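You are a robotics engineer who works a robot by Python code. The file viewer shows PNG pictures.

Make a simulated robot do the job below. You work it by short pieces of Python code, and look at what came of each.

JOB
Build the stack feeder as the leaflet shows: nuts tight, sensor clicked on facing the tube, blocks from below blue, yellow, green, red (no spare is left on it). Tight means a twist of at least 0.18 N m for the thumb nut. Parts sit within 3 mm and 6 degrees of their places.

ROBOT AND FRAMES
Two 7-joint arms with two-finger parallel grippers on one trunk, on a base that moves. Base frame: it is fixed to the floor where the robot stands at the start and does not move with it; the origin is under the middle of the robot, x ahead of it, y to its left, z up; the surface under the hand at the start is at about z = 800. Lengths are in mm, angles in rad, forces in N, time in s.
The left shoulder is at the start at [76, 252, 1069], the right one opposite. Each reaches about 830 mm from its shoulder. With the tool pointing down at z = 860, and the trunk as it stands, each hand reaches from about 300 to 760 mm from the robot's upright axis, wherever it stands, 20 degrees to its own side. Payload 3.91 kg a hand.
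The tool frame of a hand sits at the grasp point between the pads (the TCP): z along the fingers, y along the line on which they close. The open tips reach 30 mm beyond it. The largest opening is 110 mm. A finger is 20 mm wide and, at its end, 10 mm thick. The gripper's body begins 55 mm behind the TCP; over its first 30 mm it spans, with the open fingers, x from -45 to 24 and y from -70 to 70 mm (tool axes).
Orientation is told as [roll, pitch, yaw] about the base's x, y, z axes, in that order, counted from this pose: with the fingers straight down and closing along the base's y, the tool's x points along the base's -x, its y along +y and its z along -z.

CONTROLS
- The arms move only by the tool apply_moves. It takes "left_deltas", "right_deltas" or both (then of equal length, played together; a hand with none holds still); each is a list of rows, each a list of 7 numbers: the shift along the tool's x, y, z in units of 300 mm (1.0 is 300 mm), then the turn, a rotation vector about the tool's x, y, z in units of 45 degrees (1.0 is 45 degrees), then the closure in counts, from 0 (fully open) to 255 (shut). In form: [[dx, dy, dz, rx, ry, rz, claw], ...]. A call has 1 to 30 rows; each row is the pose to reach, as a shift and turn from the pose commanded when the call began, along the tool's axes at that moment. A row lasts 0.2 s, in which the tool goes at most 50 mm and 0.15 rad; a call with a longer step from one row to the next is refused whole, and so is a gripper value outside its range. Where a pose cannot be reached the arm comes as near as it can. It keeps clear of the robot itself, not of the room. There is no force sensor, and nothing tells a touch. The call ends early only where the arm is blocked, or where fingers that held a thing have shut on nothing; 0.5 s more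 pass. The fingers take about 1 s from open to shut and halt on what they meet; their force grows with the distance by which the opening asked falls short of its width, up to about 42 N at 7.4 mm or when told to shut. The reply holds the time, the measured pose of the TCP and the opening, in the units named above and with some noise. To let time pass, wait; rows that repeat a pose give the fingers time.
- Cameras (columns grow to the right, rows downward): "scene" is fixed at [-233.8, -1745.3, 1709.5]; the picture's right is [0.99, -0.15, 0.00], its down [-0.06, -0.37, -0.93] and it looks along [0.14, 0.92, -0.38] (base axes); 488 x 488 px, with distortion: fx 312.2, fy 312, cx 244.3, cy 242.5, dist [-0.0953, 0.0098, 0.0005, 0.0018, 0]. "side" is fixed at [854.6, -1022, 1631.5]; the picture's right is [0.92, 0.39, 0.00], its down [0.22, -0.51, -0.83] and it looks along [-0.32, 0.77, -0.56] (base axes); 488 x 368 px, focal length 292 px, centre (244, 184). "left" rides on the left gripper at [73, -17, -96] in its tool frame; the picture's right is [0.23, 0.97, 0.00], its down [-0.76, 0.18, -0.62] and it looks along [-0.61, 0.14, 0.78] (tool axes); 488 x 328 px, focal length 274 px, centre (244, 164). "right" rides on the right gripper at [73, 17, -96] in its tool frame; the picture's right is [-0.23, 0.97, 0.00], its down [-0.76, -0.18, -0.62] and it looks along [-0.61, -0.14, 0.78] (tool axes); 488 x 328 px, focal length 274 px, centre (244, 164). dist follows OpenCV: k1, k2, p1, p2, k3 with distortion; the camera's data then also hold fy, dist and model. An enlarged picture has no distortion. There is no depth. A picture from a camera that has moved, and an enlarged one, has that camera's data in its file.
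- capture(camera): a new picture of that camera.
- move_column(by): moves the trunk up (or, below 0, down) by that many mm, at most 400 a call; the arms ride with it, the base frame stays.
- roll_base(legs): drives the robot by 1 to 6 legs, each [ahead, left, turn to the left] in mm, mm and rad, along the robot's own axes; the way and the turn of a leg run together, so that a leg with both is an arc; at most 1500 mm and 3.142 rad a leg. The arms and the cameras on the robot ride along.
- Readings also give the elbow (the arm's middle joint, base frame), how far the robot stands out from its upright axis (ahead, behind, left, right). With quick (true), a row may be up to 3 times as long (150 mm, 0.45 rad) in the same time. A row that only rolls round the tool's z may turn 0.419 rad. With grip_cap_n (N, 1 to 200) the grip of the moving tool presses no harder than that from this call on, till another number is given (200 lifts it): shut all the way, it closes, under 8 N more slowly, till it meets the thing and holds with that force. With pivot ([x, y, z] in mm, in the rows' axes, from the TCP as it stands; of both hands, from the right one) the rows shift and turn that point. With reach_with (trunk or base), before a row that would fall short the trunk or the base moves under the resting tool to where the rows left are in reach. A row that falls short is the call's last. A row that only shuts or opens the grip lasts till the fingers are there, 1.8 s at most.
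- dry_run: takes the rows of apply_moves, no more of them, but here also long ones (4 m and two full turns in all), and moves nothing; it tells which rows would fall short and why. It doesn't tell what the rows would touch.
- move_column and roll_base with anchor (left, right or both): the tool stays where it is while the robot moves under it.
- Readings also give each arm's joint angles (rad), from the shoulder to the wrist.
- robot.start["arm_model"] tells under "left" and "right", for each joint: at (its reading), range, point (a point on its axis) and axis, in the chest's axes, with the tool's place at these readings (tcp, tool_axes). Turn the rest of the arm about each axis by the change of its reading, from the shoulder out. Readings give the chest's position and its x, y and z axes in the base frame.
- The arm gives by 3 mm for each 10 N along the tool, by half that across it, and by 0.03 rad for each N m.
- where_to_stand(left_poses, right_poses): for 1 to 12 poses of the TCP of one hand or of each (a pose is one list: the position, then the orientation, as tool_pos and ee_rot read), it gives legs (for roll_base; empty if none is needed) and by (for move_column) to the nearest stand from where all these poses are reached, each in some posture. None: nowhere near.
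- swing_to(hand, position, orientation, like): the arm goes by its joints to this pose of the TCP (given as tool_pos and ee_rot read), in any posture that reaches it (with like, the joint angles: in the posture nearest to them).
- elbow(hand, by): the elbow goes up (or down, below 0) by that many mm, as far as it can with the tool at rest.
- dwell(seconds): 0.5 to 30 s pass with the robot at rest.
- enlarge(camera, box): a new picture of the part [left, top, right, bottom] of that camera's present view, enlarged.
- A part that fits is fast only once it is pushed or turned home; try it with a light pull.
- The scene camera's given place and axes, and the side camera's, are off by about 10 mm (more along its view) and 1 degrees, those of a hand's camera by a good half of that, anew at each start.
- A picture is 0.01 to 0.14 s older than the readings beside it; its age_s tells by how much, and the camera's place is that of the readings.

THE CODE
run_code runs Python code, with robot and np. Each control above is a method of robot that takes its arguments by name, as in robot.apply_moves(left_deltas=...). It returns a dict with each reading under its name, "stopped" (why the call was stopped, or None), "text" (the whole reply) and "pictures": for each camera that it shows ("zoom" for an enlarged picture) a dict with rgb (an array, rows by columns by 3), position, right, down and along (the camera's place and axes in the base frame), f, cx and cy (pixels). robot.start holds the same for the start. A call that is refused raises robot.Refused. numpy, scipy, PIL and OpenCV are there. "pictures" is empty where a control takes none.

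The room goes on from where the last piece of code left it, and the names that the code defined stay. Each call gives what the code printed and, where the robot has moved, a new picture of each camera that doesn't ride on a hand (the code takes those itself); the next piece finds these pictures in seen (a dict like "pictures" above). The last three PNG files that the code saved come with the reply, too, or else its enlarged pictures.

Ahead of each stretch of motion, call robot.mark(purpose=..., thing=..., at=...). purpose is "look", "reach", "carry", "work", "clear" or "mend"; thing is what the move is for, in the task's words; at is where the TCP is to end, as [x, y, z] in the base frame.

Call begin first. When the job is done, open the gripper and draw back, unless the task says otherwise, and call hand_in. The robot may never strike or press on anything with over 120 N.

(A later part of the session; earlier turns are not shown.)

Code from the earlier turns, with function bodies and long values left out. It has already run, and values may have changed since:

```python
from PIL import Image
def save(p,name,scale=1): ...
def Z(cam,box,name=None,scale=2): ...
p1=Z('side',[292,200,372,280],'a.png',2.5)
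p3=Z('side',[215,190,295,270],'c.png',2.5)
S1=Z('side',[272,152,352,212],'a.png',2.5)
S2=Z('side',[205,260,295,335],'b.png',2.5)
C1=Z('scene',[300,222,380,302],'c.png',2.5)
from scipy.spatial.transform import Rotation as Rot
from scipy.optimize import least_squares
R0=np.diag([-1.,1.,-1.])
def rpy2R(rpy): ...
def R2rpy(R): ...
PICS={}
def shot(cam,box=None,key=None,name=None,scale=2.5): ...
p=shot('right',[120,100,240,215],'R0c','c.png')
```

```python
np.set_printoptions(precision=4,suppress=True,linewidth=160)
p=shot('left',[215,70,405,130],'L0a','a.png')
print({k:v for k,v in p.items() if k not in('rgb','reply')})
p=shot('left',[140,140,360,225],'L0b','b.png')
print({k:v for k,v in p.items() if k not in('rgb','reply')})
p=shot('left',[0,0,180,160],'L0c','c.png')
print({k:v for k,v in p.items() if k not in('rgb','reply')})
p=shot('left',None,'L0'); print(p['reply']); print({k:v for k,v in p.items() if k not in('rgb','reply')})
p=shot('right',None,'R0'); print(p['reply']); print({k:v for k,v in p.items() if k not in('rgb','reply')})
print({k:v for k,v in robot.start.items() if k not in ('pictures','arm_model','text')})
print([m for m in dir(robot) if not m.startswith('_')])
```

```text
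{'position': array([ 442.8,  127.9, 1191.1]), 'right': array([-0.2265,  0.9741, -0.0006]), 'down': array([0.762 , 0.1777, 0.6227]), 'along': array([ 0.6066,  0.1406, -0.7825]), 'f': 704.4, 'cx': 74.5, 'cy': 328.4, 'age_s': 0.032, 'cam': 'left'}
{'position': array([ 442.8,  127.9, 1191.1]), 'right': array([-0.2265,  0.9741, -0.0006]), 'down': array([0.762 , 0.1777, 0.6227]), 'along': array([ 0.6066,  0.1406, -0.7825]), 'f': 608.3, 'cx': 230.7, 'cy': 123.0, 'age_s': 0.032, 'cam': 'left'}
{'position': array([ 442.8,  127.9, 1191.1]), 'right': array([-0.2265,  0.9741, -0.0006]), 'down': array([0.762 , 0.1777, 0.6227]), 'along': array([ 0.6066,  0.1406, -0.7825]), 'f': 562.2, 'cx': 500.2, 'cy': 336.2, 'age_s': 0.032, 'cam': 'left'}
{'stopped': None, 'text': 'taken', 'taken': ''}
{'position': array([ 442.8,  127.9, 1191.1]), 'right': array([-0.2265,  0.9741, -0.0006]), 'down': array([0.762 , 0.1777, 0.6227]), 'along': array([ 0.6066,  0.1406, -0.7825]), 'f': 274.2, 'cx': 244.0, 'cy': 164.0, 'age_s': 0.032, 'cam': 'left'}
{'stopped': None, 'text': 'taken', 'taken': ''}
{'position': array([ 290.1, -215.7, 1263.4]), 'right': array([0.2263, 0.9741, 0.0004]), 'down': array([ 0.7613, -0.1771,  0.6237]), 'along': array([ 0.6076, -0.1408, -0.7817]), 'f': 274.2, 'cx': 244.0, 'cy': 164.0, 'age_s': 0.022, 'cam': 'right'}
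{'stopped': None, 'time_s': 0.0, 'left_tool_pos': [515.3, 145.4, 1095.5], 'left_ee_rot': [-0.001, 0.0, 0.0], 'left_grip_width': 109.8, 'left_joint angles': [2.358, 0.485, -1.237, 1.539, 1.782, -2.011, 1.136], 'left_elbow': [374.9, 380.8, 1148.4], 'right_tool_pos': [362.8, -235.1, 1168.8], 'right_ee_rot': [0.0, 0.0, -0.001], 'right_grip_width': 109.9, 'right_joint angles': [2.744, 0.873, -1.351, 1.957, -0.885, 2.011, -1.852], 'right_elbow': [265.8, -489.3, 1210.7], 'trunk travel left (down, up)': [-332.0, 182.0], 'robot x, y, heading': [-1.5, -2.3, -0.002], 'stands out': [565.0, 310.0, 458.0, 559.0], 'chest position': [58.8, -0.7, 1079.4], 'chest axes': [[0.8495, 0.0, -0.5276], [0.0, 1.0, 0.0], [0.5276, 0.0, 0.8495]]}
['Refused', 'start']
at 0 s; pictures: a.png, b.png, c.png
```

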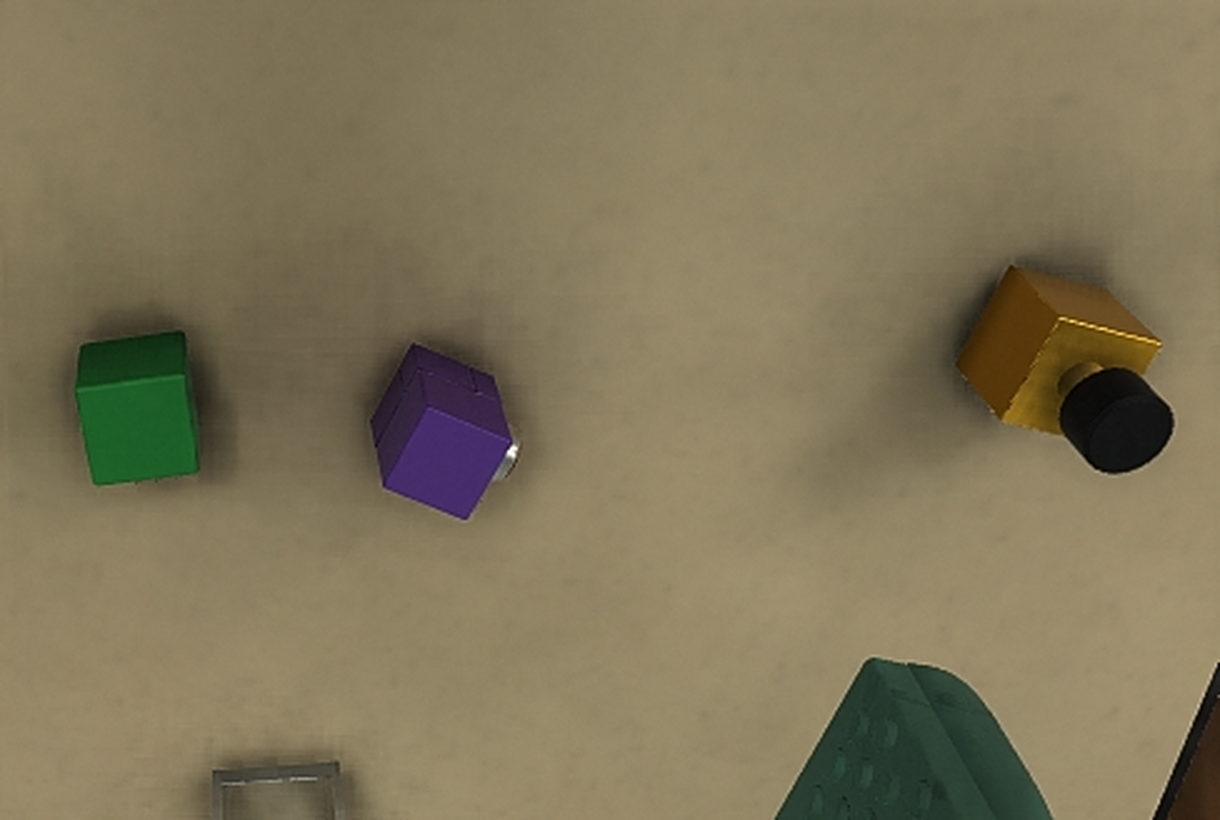

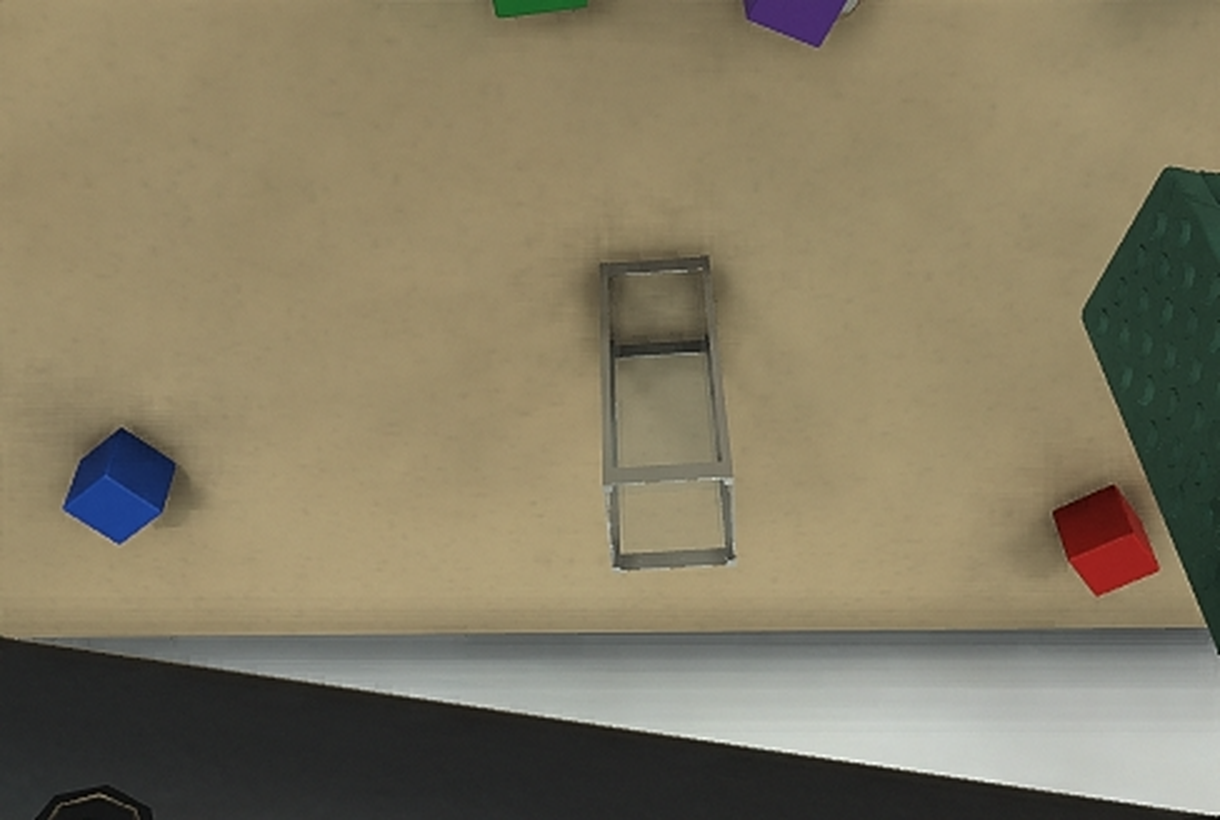

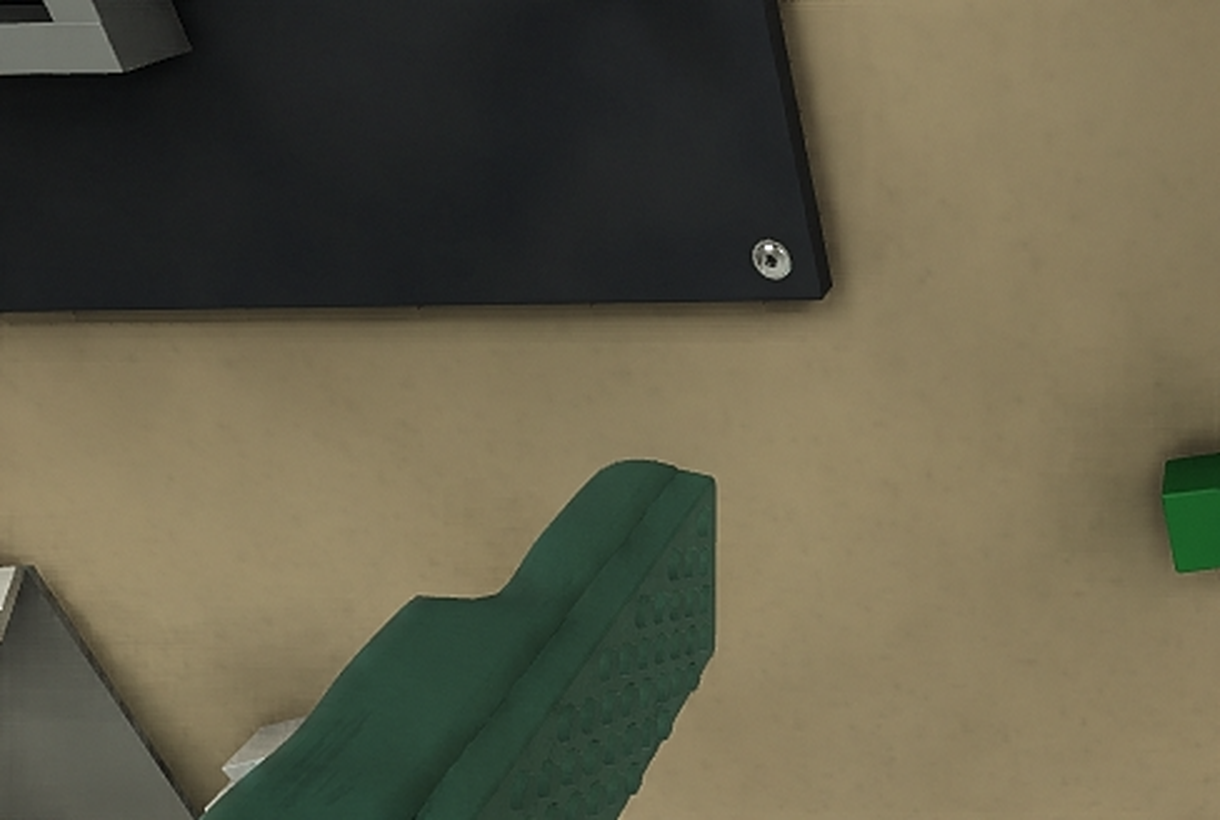

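```python
from scipy.sparse import lil_matrix
np.set_printoptions(precision=2,suppress=True,linewidth=160)
OBS=[]
def ob(key,scale=2.5,sig=1.0,**pts):
    for n,(u,v) in pts.items():
        OBS[:]=[o for o in OBS if not(o[0]==key and o[1]==n)]
        OBS.append((key,n,u/scale,v/scale,sig))
ob('S3',nL=(489,113),fL=(905,151),nR=(321,774),fR=(848,834),nRb=(321,797),fRb=(847,859),s_nL=(511,126),s_fL=(876,160),s_nR=(358,749),s_fR=(817,803),pin=(692,66),post=(691,93),stud_n=(469,412),stud_f=(795,447),U_nL=(594,291),U_fL=(727,303),Ui_nL=(617,314),Ui_fL=(695,321),W_no=(552,513),W_ni=(580,515),W_fi=(665,526),W_fo=(696,528),r_no=(533,636),r_ni=(563,639),r_fi=(650,651),r_fo=(681,654),peg=(598,686))
ob('C1',nL=(42,657),fL=(360,591),nR=(577,1059),fR=(934,967),nRb=(576,1083),fRb=(932,993),s_nL=(76,659),s_fL=(357,601),s_nR=(582,1034),s_fR=(894,957),pin=(254,540),post=(251,567),stud_n=(443,782),stud_f=(672,732),U_nL=(355,711),U_fL=(451,691),Ui_nL=(394,718),Ui_fL=(447,707),W_no=(537,841),W_ni=(557,836),W_fi=(618,823),W_fo=(638,818),r_no=(600,929),r_ni=(621,924),r_fi=(681,909),r_fo=(701,904),peg=(693,936),eye_s=(646,1147),eye_g=(957,1087),port_s=(695,1113),port_g=(861,1081),nut1=(1108,1031),t_mp=(485,243),t_pp=(540,230),t_pm=(589,251),g_mp=(303,458),g_pp=(340,445),g_pm=(377,455))
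ob('R0a',nR=(237,302),fR=(563,780),s_nR=(295,323),s_fR=(578,746),stud_n=(775,270),stud_f=(963,645),peg=(545,529),r_no=(584,408),r_ni=(602,441),r_fi=(654,527),r_fo=(671,558),W_no=(738,379),W_ni=(755,413),W_fi=(806,505),W_fo=(822,537),eye_g=(222,739),port_g=(138,646))
ob('R0b',nL=(893,32),s_nL=(851,108),pin=(915,533),post=(887,511),U_nL=(370,607),U_fL=(423,768),Ui_nL=(338,660),Ui_fL=(370,754))
ob('R0c',eye_s=(505,110),eye_g=(752,480),port_s=(537,191),port_g=(673,393),bh1=(428,364),nut1=(901,645),nut2=(425,757),s_nR=(820,89),s_fR=(1086,487),nR=(766,69),fR=(1072,519))
ob('S2',eye_s=(243,117),eye_g=(695,205),port_s=(305,102),port_g=(545,150),bh1=(392,380),bh2=(230,753),nut1=(971,218),nut2=(817,770),fR=(926,33),fRb=(924,57))
ob('L0a',g_mm=(76,389),g_mp=(187,374),g_pp=(199,472),g_pm=(95,485),p_mm=(428,405),p_mp=(513,439),p_pp=(466,520),p_pm=(384,487),knob=(1122,433))
ob('L0b',t_mm=(603,485),t_mp=(733,477),t_pp=(736,562),t_pm=(613,570),rd_mm=(1078,552),rd_mp=(1143,528),rd_pp=(1159,570),rd_pm=(1098,595))
ob('L0c',fL=(822,299),s_fL=(771,260),U_fL=(124,71))
ob('S1',g_mm=(305,597),g_mp=(301,555),g_pp=(378,555),g_pm=(386,597),p_mm=(319,441),p_mp=(347,412),p_pp=(405,430),p_pm=(378,461),t_mm=(740,376),t_mp=(726,319),t_pp=(838,323),t_pm=(857,381),rd_mm=(1022,335),rd_mp=(975,303),rd_pp=(1028,288),rd_pm=(1075,319),fL=(132,782),s_fL=(93,795),knob=(325,170))
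CAMS=['scene','side','left','right']
CORR={c:np.zeros(6) for c in CAMS}
STOP={}
PT={}
def nomR(p):
    M=np.array([p['right'],p['down'],p['along']],float).T
    u,s,vt=np.linalg.svd(M); return u@vt
def stopkey(p): return (p['cam'],)+tuple(np.round(p['position'],1))+tuple(np.round(p['along'],4))
def campose(p,corr=None,stop=None):
    c=(corr or CORR)[p['cam']]
    if '_R' not in p: p['_R']=nomR(p)
    R=p['_R']; o=np.array(p['position'],float)+R@c[:3]; R2=R@Rot.from_rotvec(c[3:]).as_matrix()
    s=(STOP if stop is None else stop).get(stopkey(p))
    if s is not None: o=o+s[:3]; R2=Rot.from_rotvec(s[3:]).as_matrix()@R2
    return o,R2
def proj(p,X,pose=None):
    if isinstance(p,str): p=PICS[p]
    o,R=pose or campose(p); q=(np.asarray(X,float)-o)@R
    return np.stack([p['cx']+p['f']*q[...,0]/q[...,2],p['cy']+p['f']*q[...,1]/q[...,2]],-1)
def ray(p,u,v):
    if isinstance(p,str): p=PICS[p]
    o,R=campose(p); d=R@np.array([(u-p['cx'])/p['f'],(v-p['cy'])/p['f'],1]); return o,d/np.linalg.norm(d)
def onz(p,uv,z,scale=2.5):
    o,d=ray(p,uv[0]/scale,uv[1]/scale); return o+d*(z-o[2])/d[2]
def tri(lst):
    A=np.zeros((3,3));b=np.zeros(3)
    for o,d in lst:
        M=np.eye(3)-np.outer(d,d);A+=M;b+=M@o
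    return np.linalg.solve(A,b)
LEVEL=[['nL','fL','nR','fR'],['s_nL','s_fL','s_nR','s_fR'],['U_nL','U_fL','Ui_nL','Ui_fL','W_no','W_ni','W_fi','W_fo'],['g_mm','g_mp','g_pp','g_pm','rd_mm','rd_mp','rd_pp','rd_pm'],['t_mm','t_mp','t_pp','t_pm'],['p_mm','p_mp','p_pp','p_pm'],['stud_n','stud_f'],['nut1','nut2'],['r_no','r_ni','r_fi','r_fo'],['nRb','fRb']]
EXTRA=[]
def BA(verbose=True,sp=0.3,sr=0.0012):
    from collections import defaultdict
    by=defaultdict(list)
    for o in OBS: by[o[1]].append(o)
    names=[n for n in by if len({stopkey(PICS[o[0]]) for o in by[n]})>=2]
    ni={n:i for i,n in enumerate(names)}
    X0=np.array([PT[n] if n in PT else tri([ray(o[0],o[2],o[3]) for o in by[n]]) for n in names])
    obs=[o for o in OBS if o[1] in ni]
    keys=sorted({o[0] for o in obs})
    stops=sorted({stopkey(PICS[k]) for k in keys if PICS[k]['cam'] in('left','right')})
    grp={k:(np.array([ni[o[1]] for o in obs if o[0]==k]),np.array([o[2:4] for o in obs if o[0]==k]),np.array([o[4] for o in obs if o[0]==k])) for k in keys}
    pri={'scene':[8,8,15,.012,.012,.012],'side':[8,8,15,.012,.012,.012],'left':[4,4,6,.007,.007,.007],'right':[4,4,6,.007,.007,.007]}
    ns=len(stops)
    def unpack(x):
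        return {c:x[6*i:6*i+6] for i,c in enumerate(CAMS)},{s:x[24+6*i:30+6*i] for i,s in enumerate(stops)},x[24+6*ns:].reshape(-1,3)
    def res(x):
        corr,st,X=unpack(x); r=[]
        for k in keys:
            idx,uv,sg=grp[k]; r.append(((proj(PICS[k],X[idx],campose(PICS[k],corr,st))-uv)/(0.6*sg[:,None])).ravel())
        for c in CAMS: r.append(corr[c]/pri[c])
        for s in stops: r.append(st[s]/np.array([sp]*3+[sr]*3))
        for L in LEVEL:
            z=np.array([X[ni[n],2] for n in L if n in ni])
            if len(z)>1: r.append((z-z.mean())/0.15)
        for f in EXTRA: r.append(np.atleast_1d(f(corr,st,X,ni)))
        return np.concatenate(r)
    x0=np.concatenate([CORR[c] for c in CAMS]+[STOP.get(s,np.zeros(6)) for s in stops]+[X0.ravel()])
    xs=np.concatenate([[1,1,1,.003,.003,.003]]*(4+ns)+[np.ones(X0.size)])
    sol=least_squares(res,x0,x_scale=xs,loss='soft_l1',f_scale=2.5,max_nfev=25)
    corr,st,X=unpack(sol.x); CORR.update(corr); STOP.update(st)
    for n in names: PT[n]=X[ni[n]].copy()
    cov=np.linalg.inv(sol.jac.T@sol.jac); sd=np.sqrt(np.diag(cov))
    global SD; SD={n:sd[24+6*ns:].reshape(-1,3)[ni[n]] for n in names}
    print('cost',2*sol.cost,'dof',len(sol.fun)-len(x0))
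    for i,c in enumerate(CAMS): print(c,corr[c][:3],np.degrees(corr[c][3:]),'sd',sd[6*i:6*i+3],np.degrees(sd[6*i+3:6*i+6]))
    for o in obs:
        e=proj(o[0],PT[o[1]])-o[2:4]
        if np.linalg.norm(e)>1.6*o[4]: print('  big',o[0],o[1],e)
    if verbose:
        for n in names: print(n,PT[n],SD[n])
BA()
```

```text
cost 114.58651961203063 dof 187
scene [-5.51 -2.17 -2.51] [-0.18  0.3  -0.18] sd [ 5.97  4.55 11.39] [0.09 0.18 0.13]
side [-0.76 -1.78 -4.89] [ 0.21 -0.27 -0.18] sd [4.5  4.09 7.38] [0.1  0.18 0.14]
left [-0.71 -3.97 -2.14] [-0.06  0.49 -0.17] sd [3.32 3.24 3.99] [0.21 0.26 0.18]
right [2.45 3.86 5.56] [ 0.05 -0.63 -0.18] sd [3.06 3.06 3.69] [0.18 0.21 0.18]
  big C1 g_pm [0.15 3.12]
  big L0b rd_mm [-0.42  1.67]
nL [417.25   1.74 805.31] [3.56 3.23 4.4 ]
fL [582.96  44.86 805.33] [3.89 3.35 4.4 ]
nR [ 508.02 -349.45  805.26] [3.43 3.24 4.4 ]
fR [ 673.48 -306.93  805.37] [3.91 3.26 4.4 ]
nRb [ 508.27 -350.45  794.96] [3.45 3.3  4.46]
fRb [ 673.8  -307.37  794.95] [3.91 3.31 4.46]
s_nL [430.11  -6.02 807.33] [3.56 3.21 4.39]
s_fL [575.02  31.62 807.33] [3.85 3.31 4.39]
s_nR [ 515.55 -336.88  807.32] [3.45 3.21 4.39]
s_fR [ 660.53 -299.72  807.32] [3.87 3.24 4.39]
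pin [507.24  -5.71 859.62] [3.66 3.22 4.23]
post [507.23  -5.78 846.5 ] [3.66 3.23 4.29]
stud_n [ 504.51 -220.28  853.48] [3.45 2.99 4.21]
stud_f [ 613.69 -192.43  853.45] [3.75 3.06 4.22]
U_nL [ 511.23 -117.66  831.96] [3.55 3.02 4.29]
U_fL [ 558.75 -105.62  831.98] [3.67 3.09 4.29]
Ui_nL [ 523.87 -126.    831.93] [3.57 3.02 4.29]
Ui_fL [ 551.71 -118.94  831.95] [3.64 3.05 4.29]
W_no [ 541.02 -233.69  831.9 ] [3.53 3.04 4.29]
W_ni [ 550.63 -231.28  831.95] [3.56 3.04 4.29]
W_fi [ 579.08 -223.93  831.88] [3.64 3.06 4.29]
W_fo [ 589.13 -221.34  831.91] [3.67 3.07 4.29]
r_no [ 550.99 -272.99  813.35] [3.55 3.11 4.36]
r_ni [ 560.96 -270.59  813.38] [3.58 3.11 4.36]
r_fi [ 589.25 -263.33  813.33] [3.66 3.12 4.36]
r_fo [ 599.33 -260.8   813.36] [3.69 3.13 4.36]
peg [ 580.8  -289.83  817.61] [3.62 3.15 4.36]
eye_s [ 502.27 -418.17  809.37] [3.42 3.44 4.38]
eye_g [ 634.06 -396.08  809.68] [3.77 3.44 4.39]
port_s [ 521.1  -414.67  820.33] [3.45 3.43 4.34]
port_g [ 591.03 -403.13  820.31] [3.63 3.43 4.34]
nut1 [ 707.55 -371.22  811.92] [4.02 3.46 4.4 ]
t_mp [714.54 237.62 895.27] [4.49 4.09 4.1 ]
t_pp [747.66 248.83 895.27] [4.63 4.19 4.1 ]
t_pm [759.03 215.67 895.31] [4.62 4.06 4.1 ]
g_mp [601.64 167.07 818.46] [4.08 3.75 4.39]
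g_pp [624.55 175.82 818.54] [4.16 3.81 4.39]
g_pm [633.38 153.07 818.63] [4.15 3.73 4.39]
bh1 [ 577.38 -476.85  802.  ] [3.62 3.69 4.43]
nut2 [ 722.24 -542.46  811.9 ] [4.12 4.02 4.4 ]
g_mm [610.39 143.68 818.57] [4.08 3.67 4.39]
p_mm [592.11 219.88 828.18] [4.13 3.97 4.36]
p_mp [595.67 241.12 828.17] [4.18 4.08 4.36]
p_pp [617.17 237.54 828.21] [4.23 4.08 4.36]
p_pm [613.5  216.37 828.17] [4.19 3.97 4.36]
knob [554.35 357.42 851.86] [4.28 4.83 4.39]
t_mm [725.41 204.15 895.35] [4.49 3.96 4.1 ]
rd_mm [796.38 399.51 818.46] [5.07 5.19 4.4 ]
rd_mp [778.18 415.88 818.47] [5.02 5.27 4.4 ]
rd_pp [795.12 431.42 818.59] [5.11 5.38 4.4 ]
rd_pm [813.23 416.08 818.58] [5.15 5.31 4.4 ]
at 0 s; pictures: none, as the robot has not moved
```

```python
p=shot('side',[240,80,320,160],'S4','a.png')
p=shot('side',[170,100,240,170],'S5','b.png')
p=shot('scene',[255,172,335,252],'C2','c.png')
```

```text
at 0 s; pictures: a.png, b.png, c.png
```

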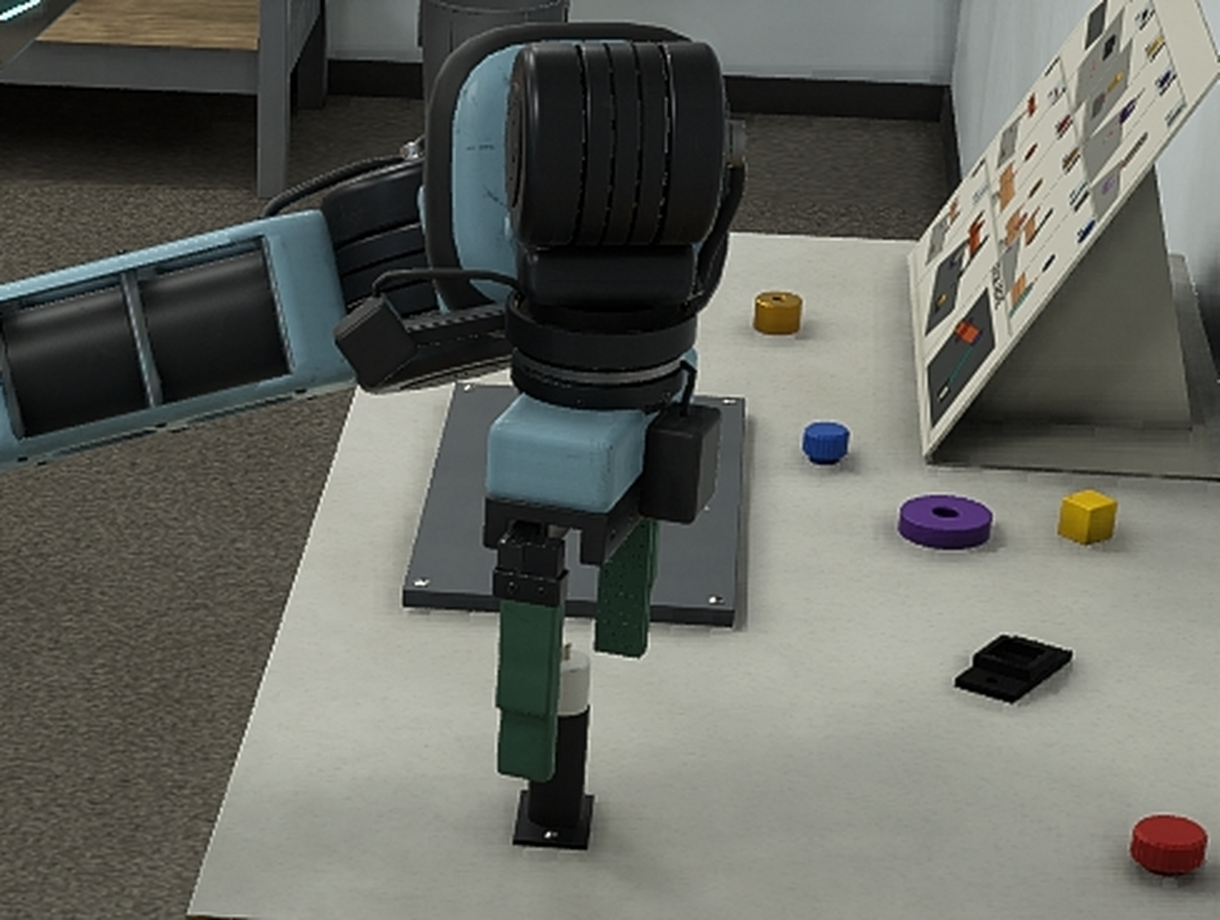

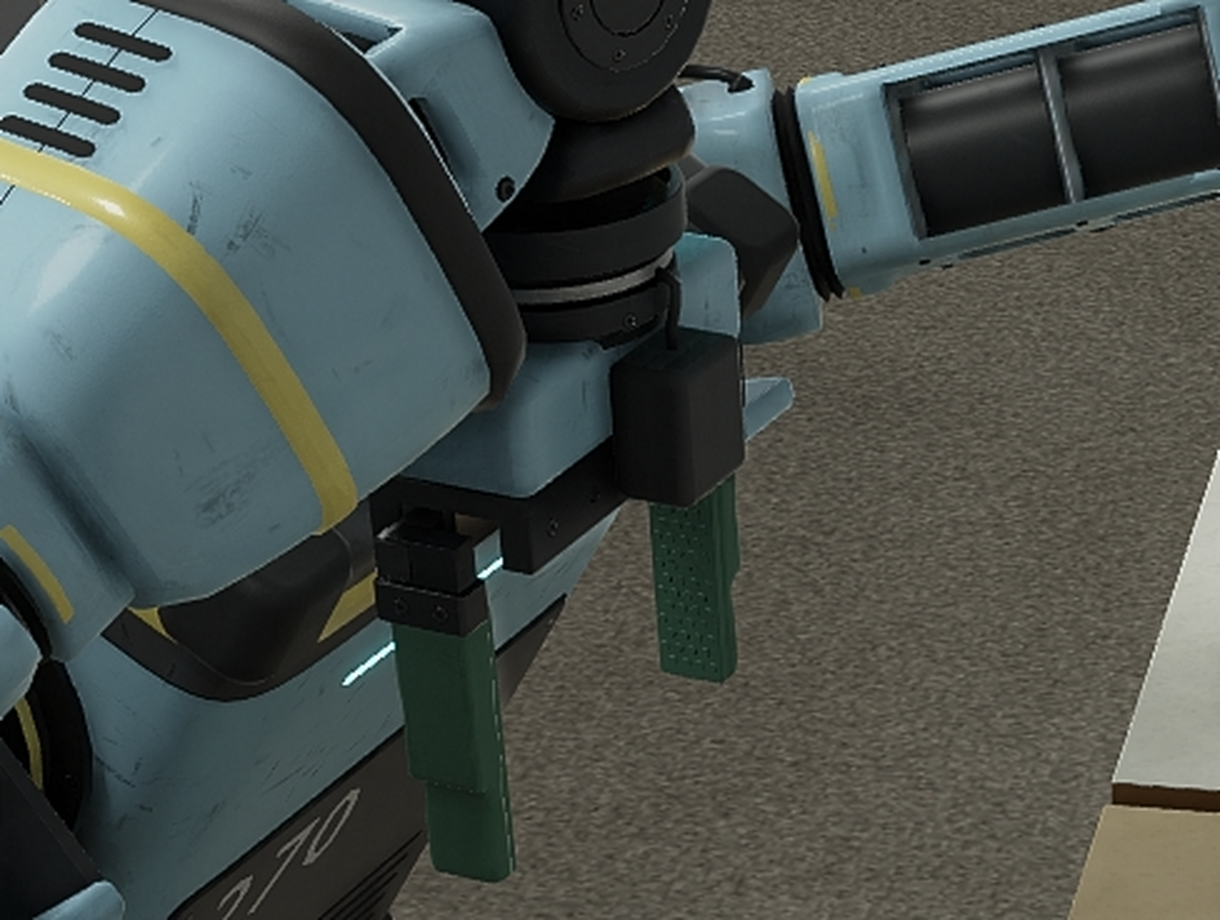

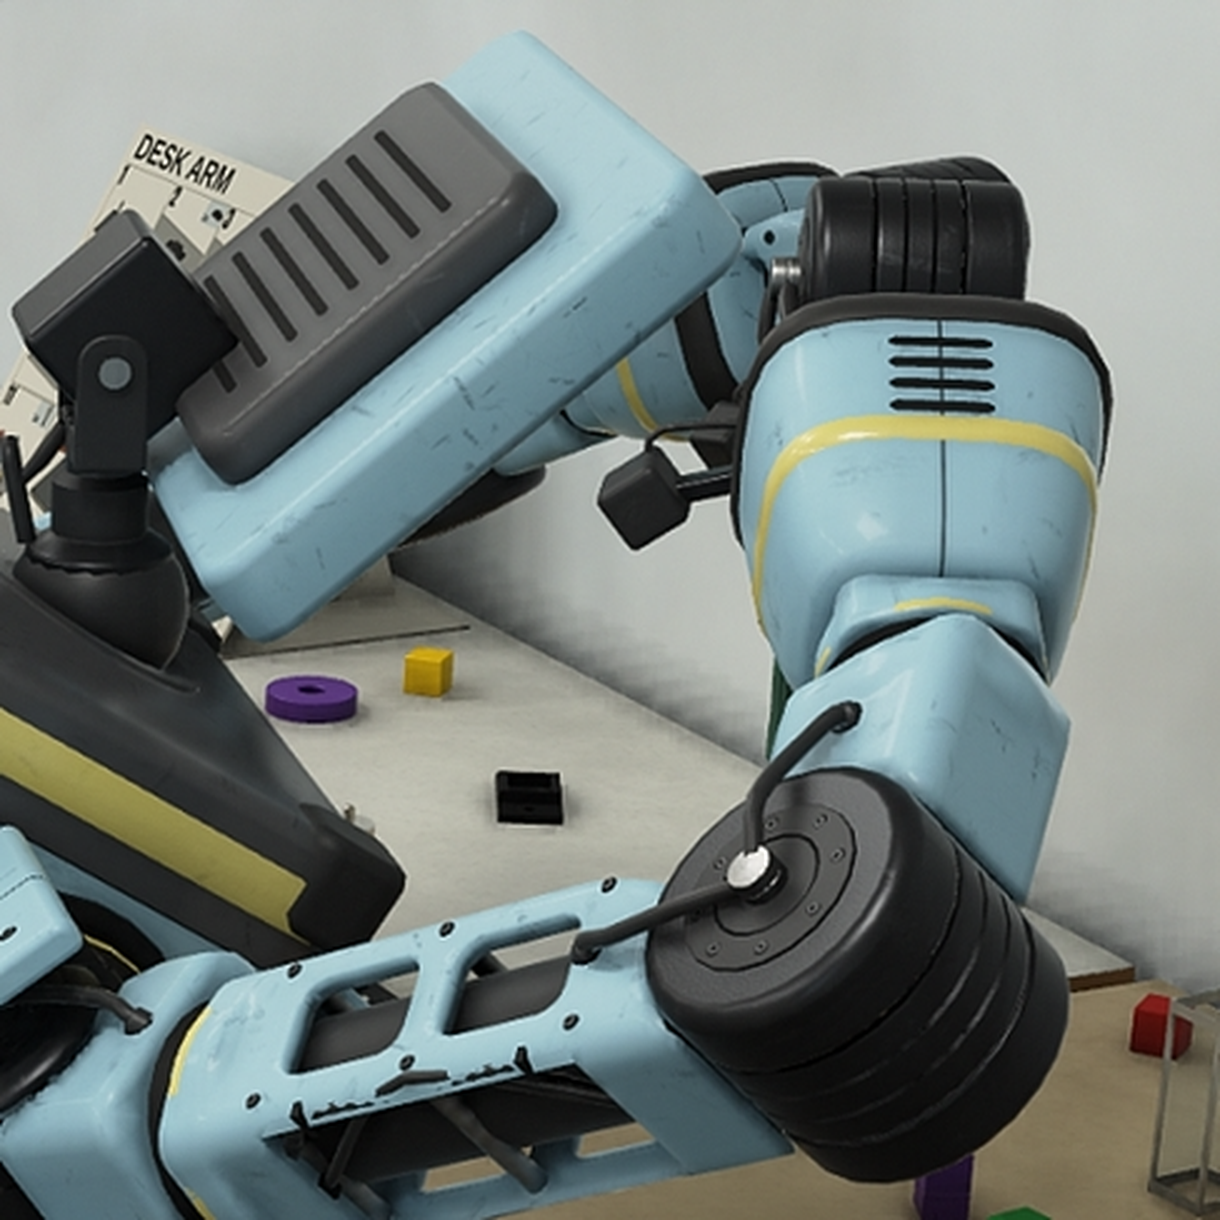

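```python
def montage(keys,name,scale=1.5,cols=2):
    ims=[Image.fromarray(PICS[k]['rgb']) for k in keys]
    ims=[i.resize((int(i.width*scale),int(i.height*scale)),Image.LANCZOS) for i in ims]
    w=max(i.width for i in ims);h=max(i.height for i in ims)
    M=Image.new('RGB',(w*cols,h*((len(ims)+cols-1)//cols)))
    for j,i in enumerate(ims): M.paste(i,((j%cols)*w,(j//cols)*h))
    M.save(name)
shot('right',[85,110,167,165],'RFm'); shot('right',[325,55,407,110],'RFp')
shot('left',[90,82,172,137],'LFm'); shot('left',[315,130,397,185],'LFp')
montage(['RFm','RFp'],'a.png',2,1); montage(['LFm','LFp'],'b.png',2,1)
for h,ks in (('right',['RFm','RFp','S5']),('left',['LFm','LFp','S4'])):
    P=np.array(robot.start[h+'_tool_pos']);R=rpy2R(robot.start[h+'_ee_rot'])
    for k,s in zip(ks,(-1,1,1)):
        print(k,[proj(k,P+R@np.array([a,55*s,30]))*(2.5 if k[0]=='S' else 2) for a in (10,-10)])
```

```text
RFm [array([523.6 , 162.22]), array([729.58, 525.38])]
RFp [array([292.63, 252.3 ]), array([291.19, 709.65])]
S5 [array([668.11, 664.62]), array([730.64, 677.46])]
LFm [array([577.08, 151.06]), array([576.48, 563.51])]
LFp [array([380.2 , 104.61]), array([193.27, 435.36])]
S4 [array([592.13, 648.03]), array([639.38, 656.13])]
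at 0 s; pictures: a.png, b.png
```

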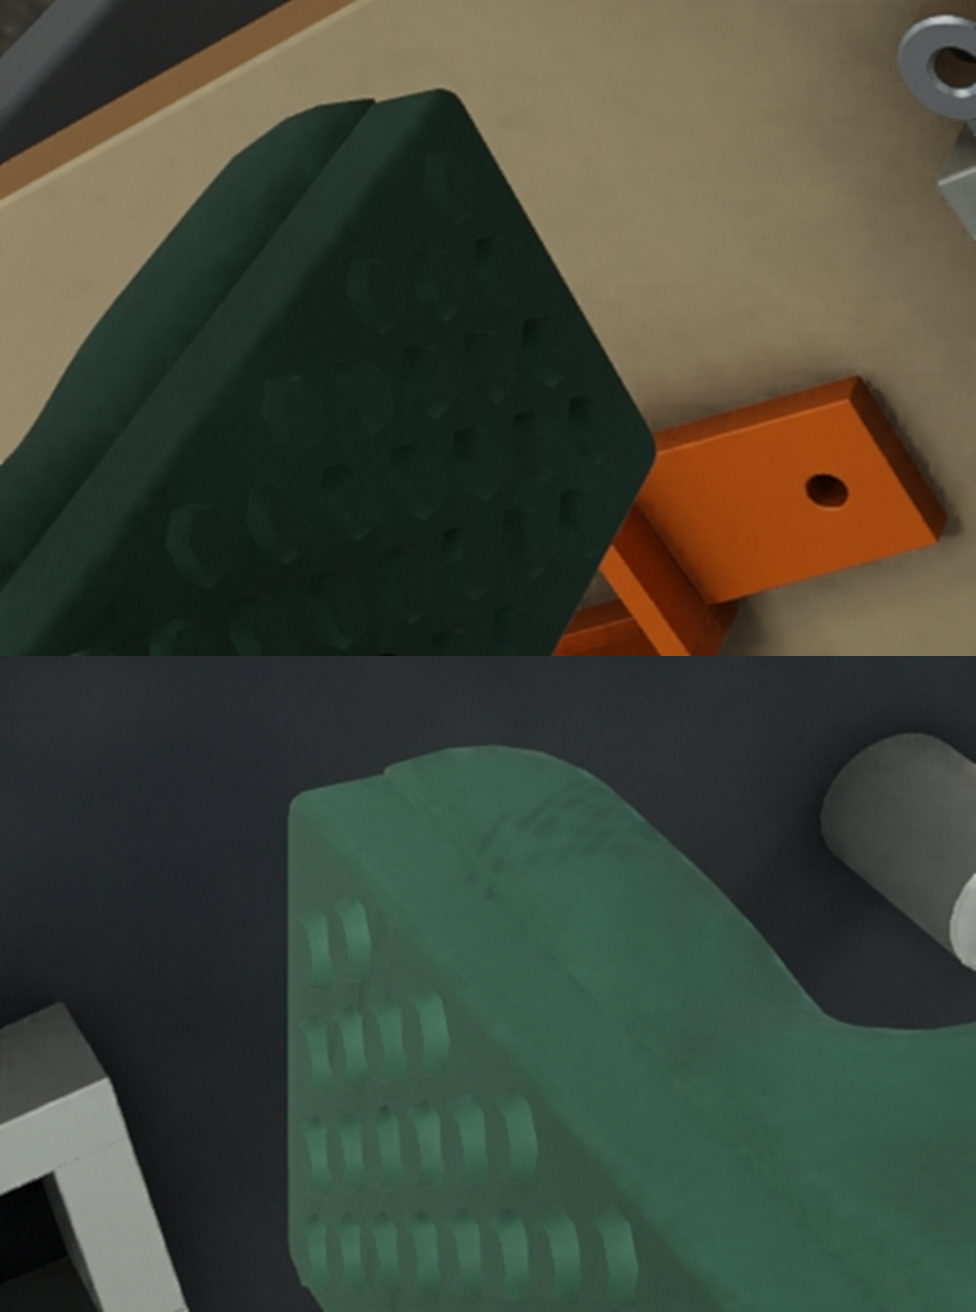

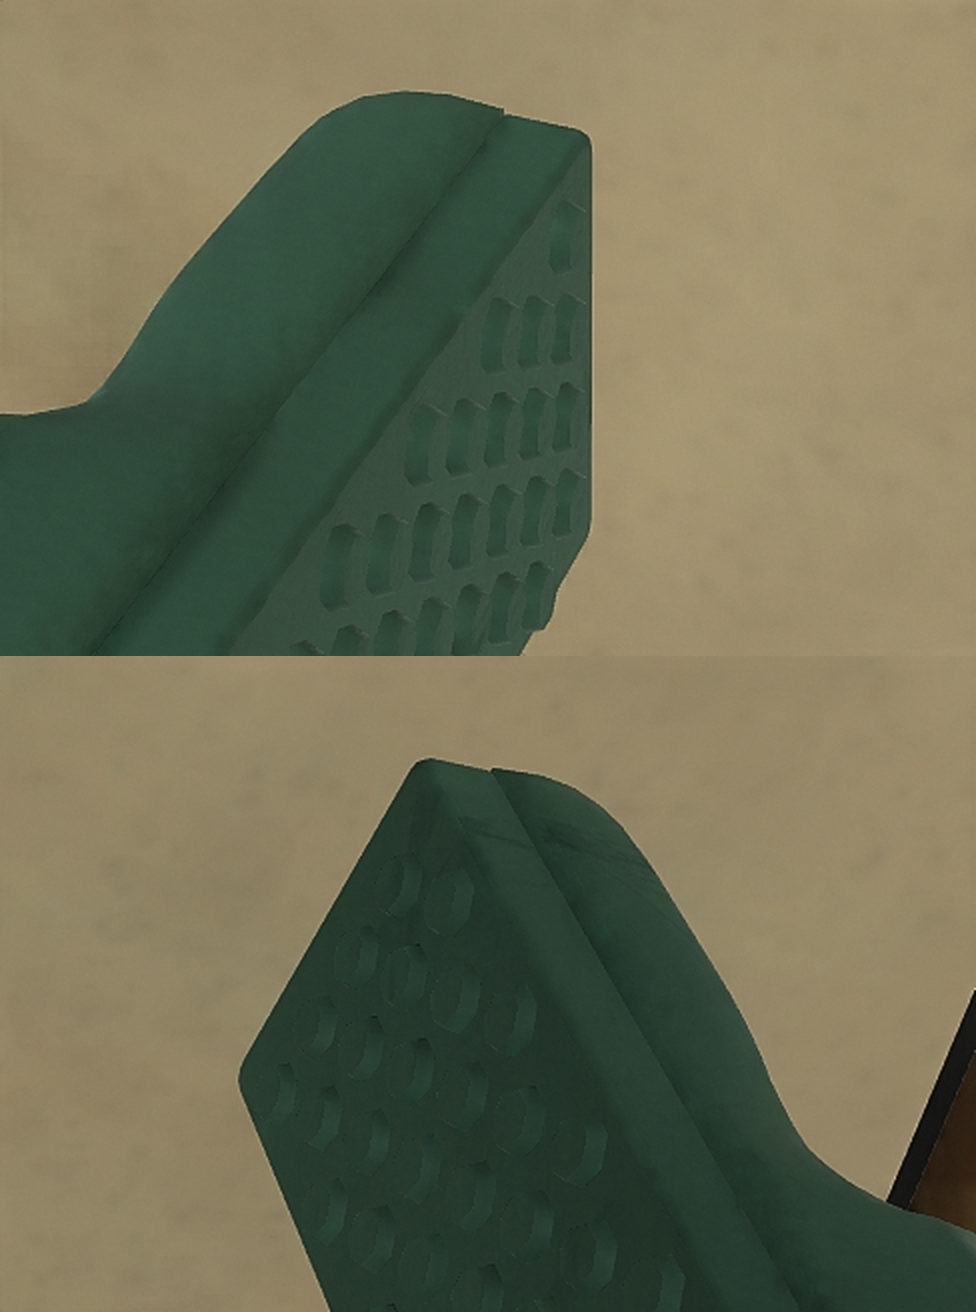

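```python
FIX=[]   # (pic key, world point, uv, sigma px, use_stop)
def toolpt(h,v,r=None):
    r=r or robot.start
    return np.array(r[h+'_tool_pos'])+rpy2R(r[h+'_ee_rot'])@np.array(v,float)
MOUNT={}
for h,s in (('left',-1),('right',1)):
    Rm=np.array([[-0.2265*s,0.974,0],[-0.7615,-0.1771*s,-0.6235],[-0.6073,-0.1412*s,0.7818]]).T
    u,_,vt=np.linalg.svd(Rm); MOUNT[h]=(np.array([72.8,17.*s,-95.7]),u@vt)
def proj_tool(p,Xt,corr=None):
    if isinstance(p,str): p=PICS[p]
    c=(corr or CORR)[p['cam']]; o,R=MOUNT[p['cam']]
    return proj(p,Xt,(o+R@c[:3],R@Rot.from_rotvec(c[3:]).as_matrix()))
TF=[('RFm',(10,-55.2,30),(453,86)),('RFm',(-10,-55.2,30),(660,452)),('RFp',(10,55.2,30),(290,140)),('RFp',(-10,55.2,30),(290,606)),
    ('LFm',(10,-55.2,30),(591,131)),('LFm',(-10,-55.2,30),(591,535)),('LFp',(10,55.2,30),(419,99)),('LFp',(-10,55.2,30),(235,422))]
def ex_f(corr,st,X,ni):
    return np.concatenate([(proj_tool(k,x,corr)-np.array(uv)/2)/3.0 for k,x,uv in TF])
WF=[('S4',toolpt('left',(10,55.2,30)),(595,651)),('S4',toolpt('left',(-10,55.2,30)),(641,659)),('S5',toolpt('right',(10,55.2,30)),(661,673)),('S5',toolpt('right',(-10,55.2,30)),(724,684))]
def ex_w(corr,st,X,ni):
    return np.concatenate([(proj(k,x,campose(PICS[k],corr,st))-np.array(uv)/2.5)/2.5 for k,x,uv in WF])
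EXTRA[:]=[ex_f,ex_w]
OBS[:]=[o for o in OBS if not(o[0]=='C1' and o[1]=='g_pm')]
BA(sp=1.0)
print(ex_f(CORR,STOP,None,None)*3, ex_w(CORR,STOP,None,None)*2.5)
p=shot('scene',[338,250,374,278],'C3','a.png')
p=shot('right',[320,145,402,200],'R0d','b.png')
```

```text
cost 118.86310567801024 dof 209
scene [ 0.73 -3.42 20.93] [-0.15  0.32 -0.22] sd [3.94 3.21 7.14] [0.08 0.11 0.11]
side [ 0.79 -6.25  7.85] [ 0.11 -0.26 -0.21] sd [2.69 2.31 4.42] [0.1  0.12 0.1 ]
left [-2.19 -3.76 -0.9 ] [-0.18  0.39 -0.27] sd [0.64 0.49 0.36] [0.18 0.22 0.11]
right [6.46 6.03 9.41] [ 0.05 -0.66 -0.17] sd [0.5  0.41 0.32] [0.16 0.17 0.1 ]
  big L0b rd_mm [-0.41  1.61]
nL [419.55   1.29 810.  ] [0.9  1.17 1.62]
fL [583.23  44.   810.01] [1.11 1.15 1.61]
nR [ 509.16 -345.39  809.94] [1.1  1.42 1.61]
fR [ 672.59 -303.36  810.06] [1.49 1.4  1.62]
nRb [ 509.34 -346.49  799.79] [1.16 1.57 1.73]
fRb [ 672.97 -303.74  799.78] [1.49 1.49 1.73]
s_nL [432.24  -6.36 811.99] [0.9  1.15 1.61]
s_fL [575.38  30.92 812.  ] [1.09 1.12 1.6 ]
s_nR [ 516.59 -332.97  811.98] [1.11 1.38 1.61]
s_fR [ 659.78 -296.25  811.99] [1.45 1.37 1.61]
pin [508.34  -6.08 863.72] [0.95 1.17 1.54]
post [508.33  -6.15 850.76] [0.96 1.19 1.59]
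stud_n [ 505.65 -217.82  857.63] [0.98 1.07 1.5 ]
stud_f [ 613.47 -190.31  857.59] [1.24 1.11 1.5 ]
U_nL [ 512.3  -116.54  836.36] [0.97 1.04 1.54]
U_fL [ 559.25 -104.66  836.39] [1.06 1.09 1.54]
Ui_nL [ 524.78 -124.77  836.34] [1.01 1.05 1.54]
Ui_fL [ 552.27 -117.79  836.35] [1.06 1.06 1.54]
W_no [ 541.72 -231.07  836.3 ] [1.08 1.14 1.54]
W_ni [ 551.2  -228.69  836.35] [1.11 1.14 1.54]
W_fi [ 579.3  -221.42  836.29] [1.17 1.15 1.54]
W_fo [ 589.22 -218.86  836.32] [1.2  1.15 1.54]
r_no [ 551.57 -269.87  817.96] [1.14 1.24 1.61]
r_ni [ 561.42 -267.5   817.99] [1.17 1.25 1.61]
r_fi [ 589.36 -260.33  817.94] [1.23 1.25 1.61]
r_fo [ 599.32 -257.83  817.97] [1.26 1.25 1.61]
peg [ 581.01 -286.5   822.17] [1.23 1.3  1.63]
eye_s [ 503.44 -413.29  813.98] [1.17 1.64 1.63]
eye_g [ 633.64 -391.42  814.33] [1.45 1.61 1.63]
port_s [ 522.04 -409.81  824.82] [1.2  1.63 1.6 ]
port_g [ 591.12 -398.39  824.83] [1.34 1.6  1.59]
nut1 [ 706.27 -366.82  816.54] [1.63 1.61 1.65]
t_mp [713.11 234.59 898.84] [1.46 1.57 1.36]
t_pp [745.87 245.7  898.84] [1.57 1.64 1.36]
t_pm [757.13 212.96 898.89] [1.59 1.56 1.36]
g_mp [601.67 164.78 822.77] [1.16 1.35 1.61]
g_pp [624.32 173.45 822.85] [1.23 1.4  1.61]
bh1 [ 577.63 -471.24  806.72] [1.41 1.88 1.67]
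nut2 [ 720.81 -536.01  816.51] [1.87 2.13 1.65]
g_mm [610.33 141.67 822.88] [1.21 1.3  1.61]
g_pm [633.1  150.81 822.88] [1.25 1.36 1.61]
p_mm [592.2  216.92 832.37] [1.17 1.5  1.58]
p_mp [595.71 237.88 832.36] [1.19 1.58 1.58]
p_pp [616.97 234.37 832.4 ] [1.24 1.58 1.58]
p_pm [613.35 213.47 832.37] [1.22 1.5  1.58]
knob [554.81 352.71 855.58] [1.18 2.21 1.76]
t_mm [723.87 201.54 898.91] [1.49 1.48 1.36]
rd_mm [794.12 394.46 822.75] [1.85 2.46 1.62]
rd_mp [776.12 410.6  822.77] [1.79 2.53 1.62]
rd_pp [792.86 425.96 822.89] [1.85 2.61 1.62]
rd_pm [810.78 410.85 822.88] [1.9  2.55 1.62]
[-1.11 -3.76  3.74  1.95 -0.55 -1.87 -0.73  4.71  0.75 -1.94  0.06  4.39  1.24 -3.67 -2.67  1.48] [-1.26 -1.09 -0.59 -1.   -1.68 -1.86 -1.6  -1.03]
at 0 s; pictures: a.png, b.png
```

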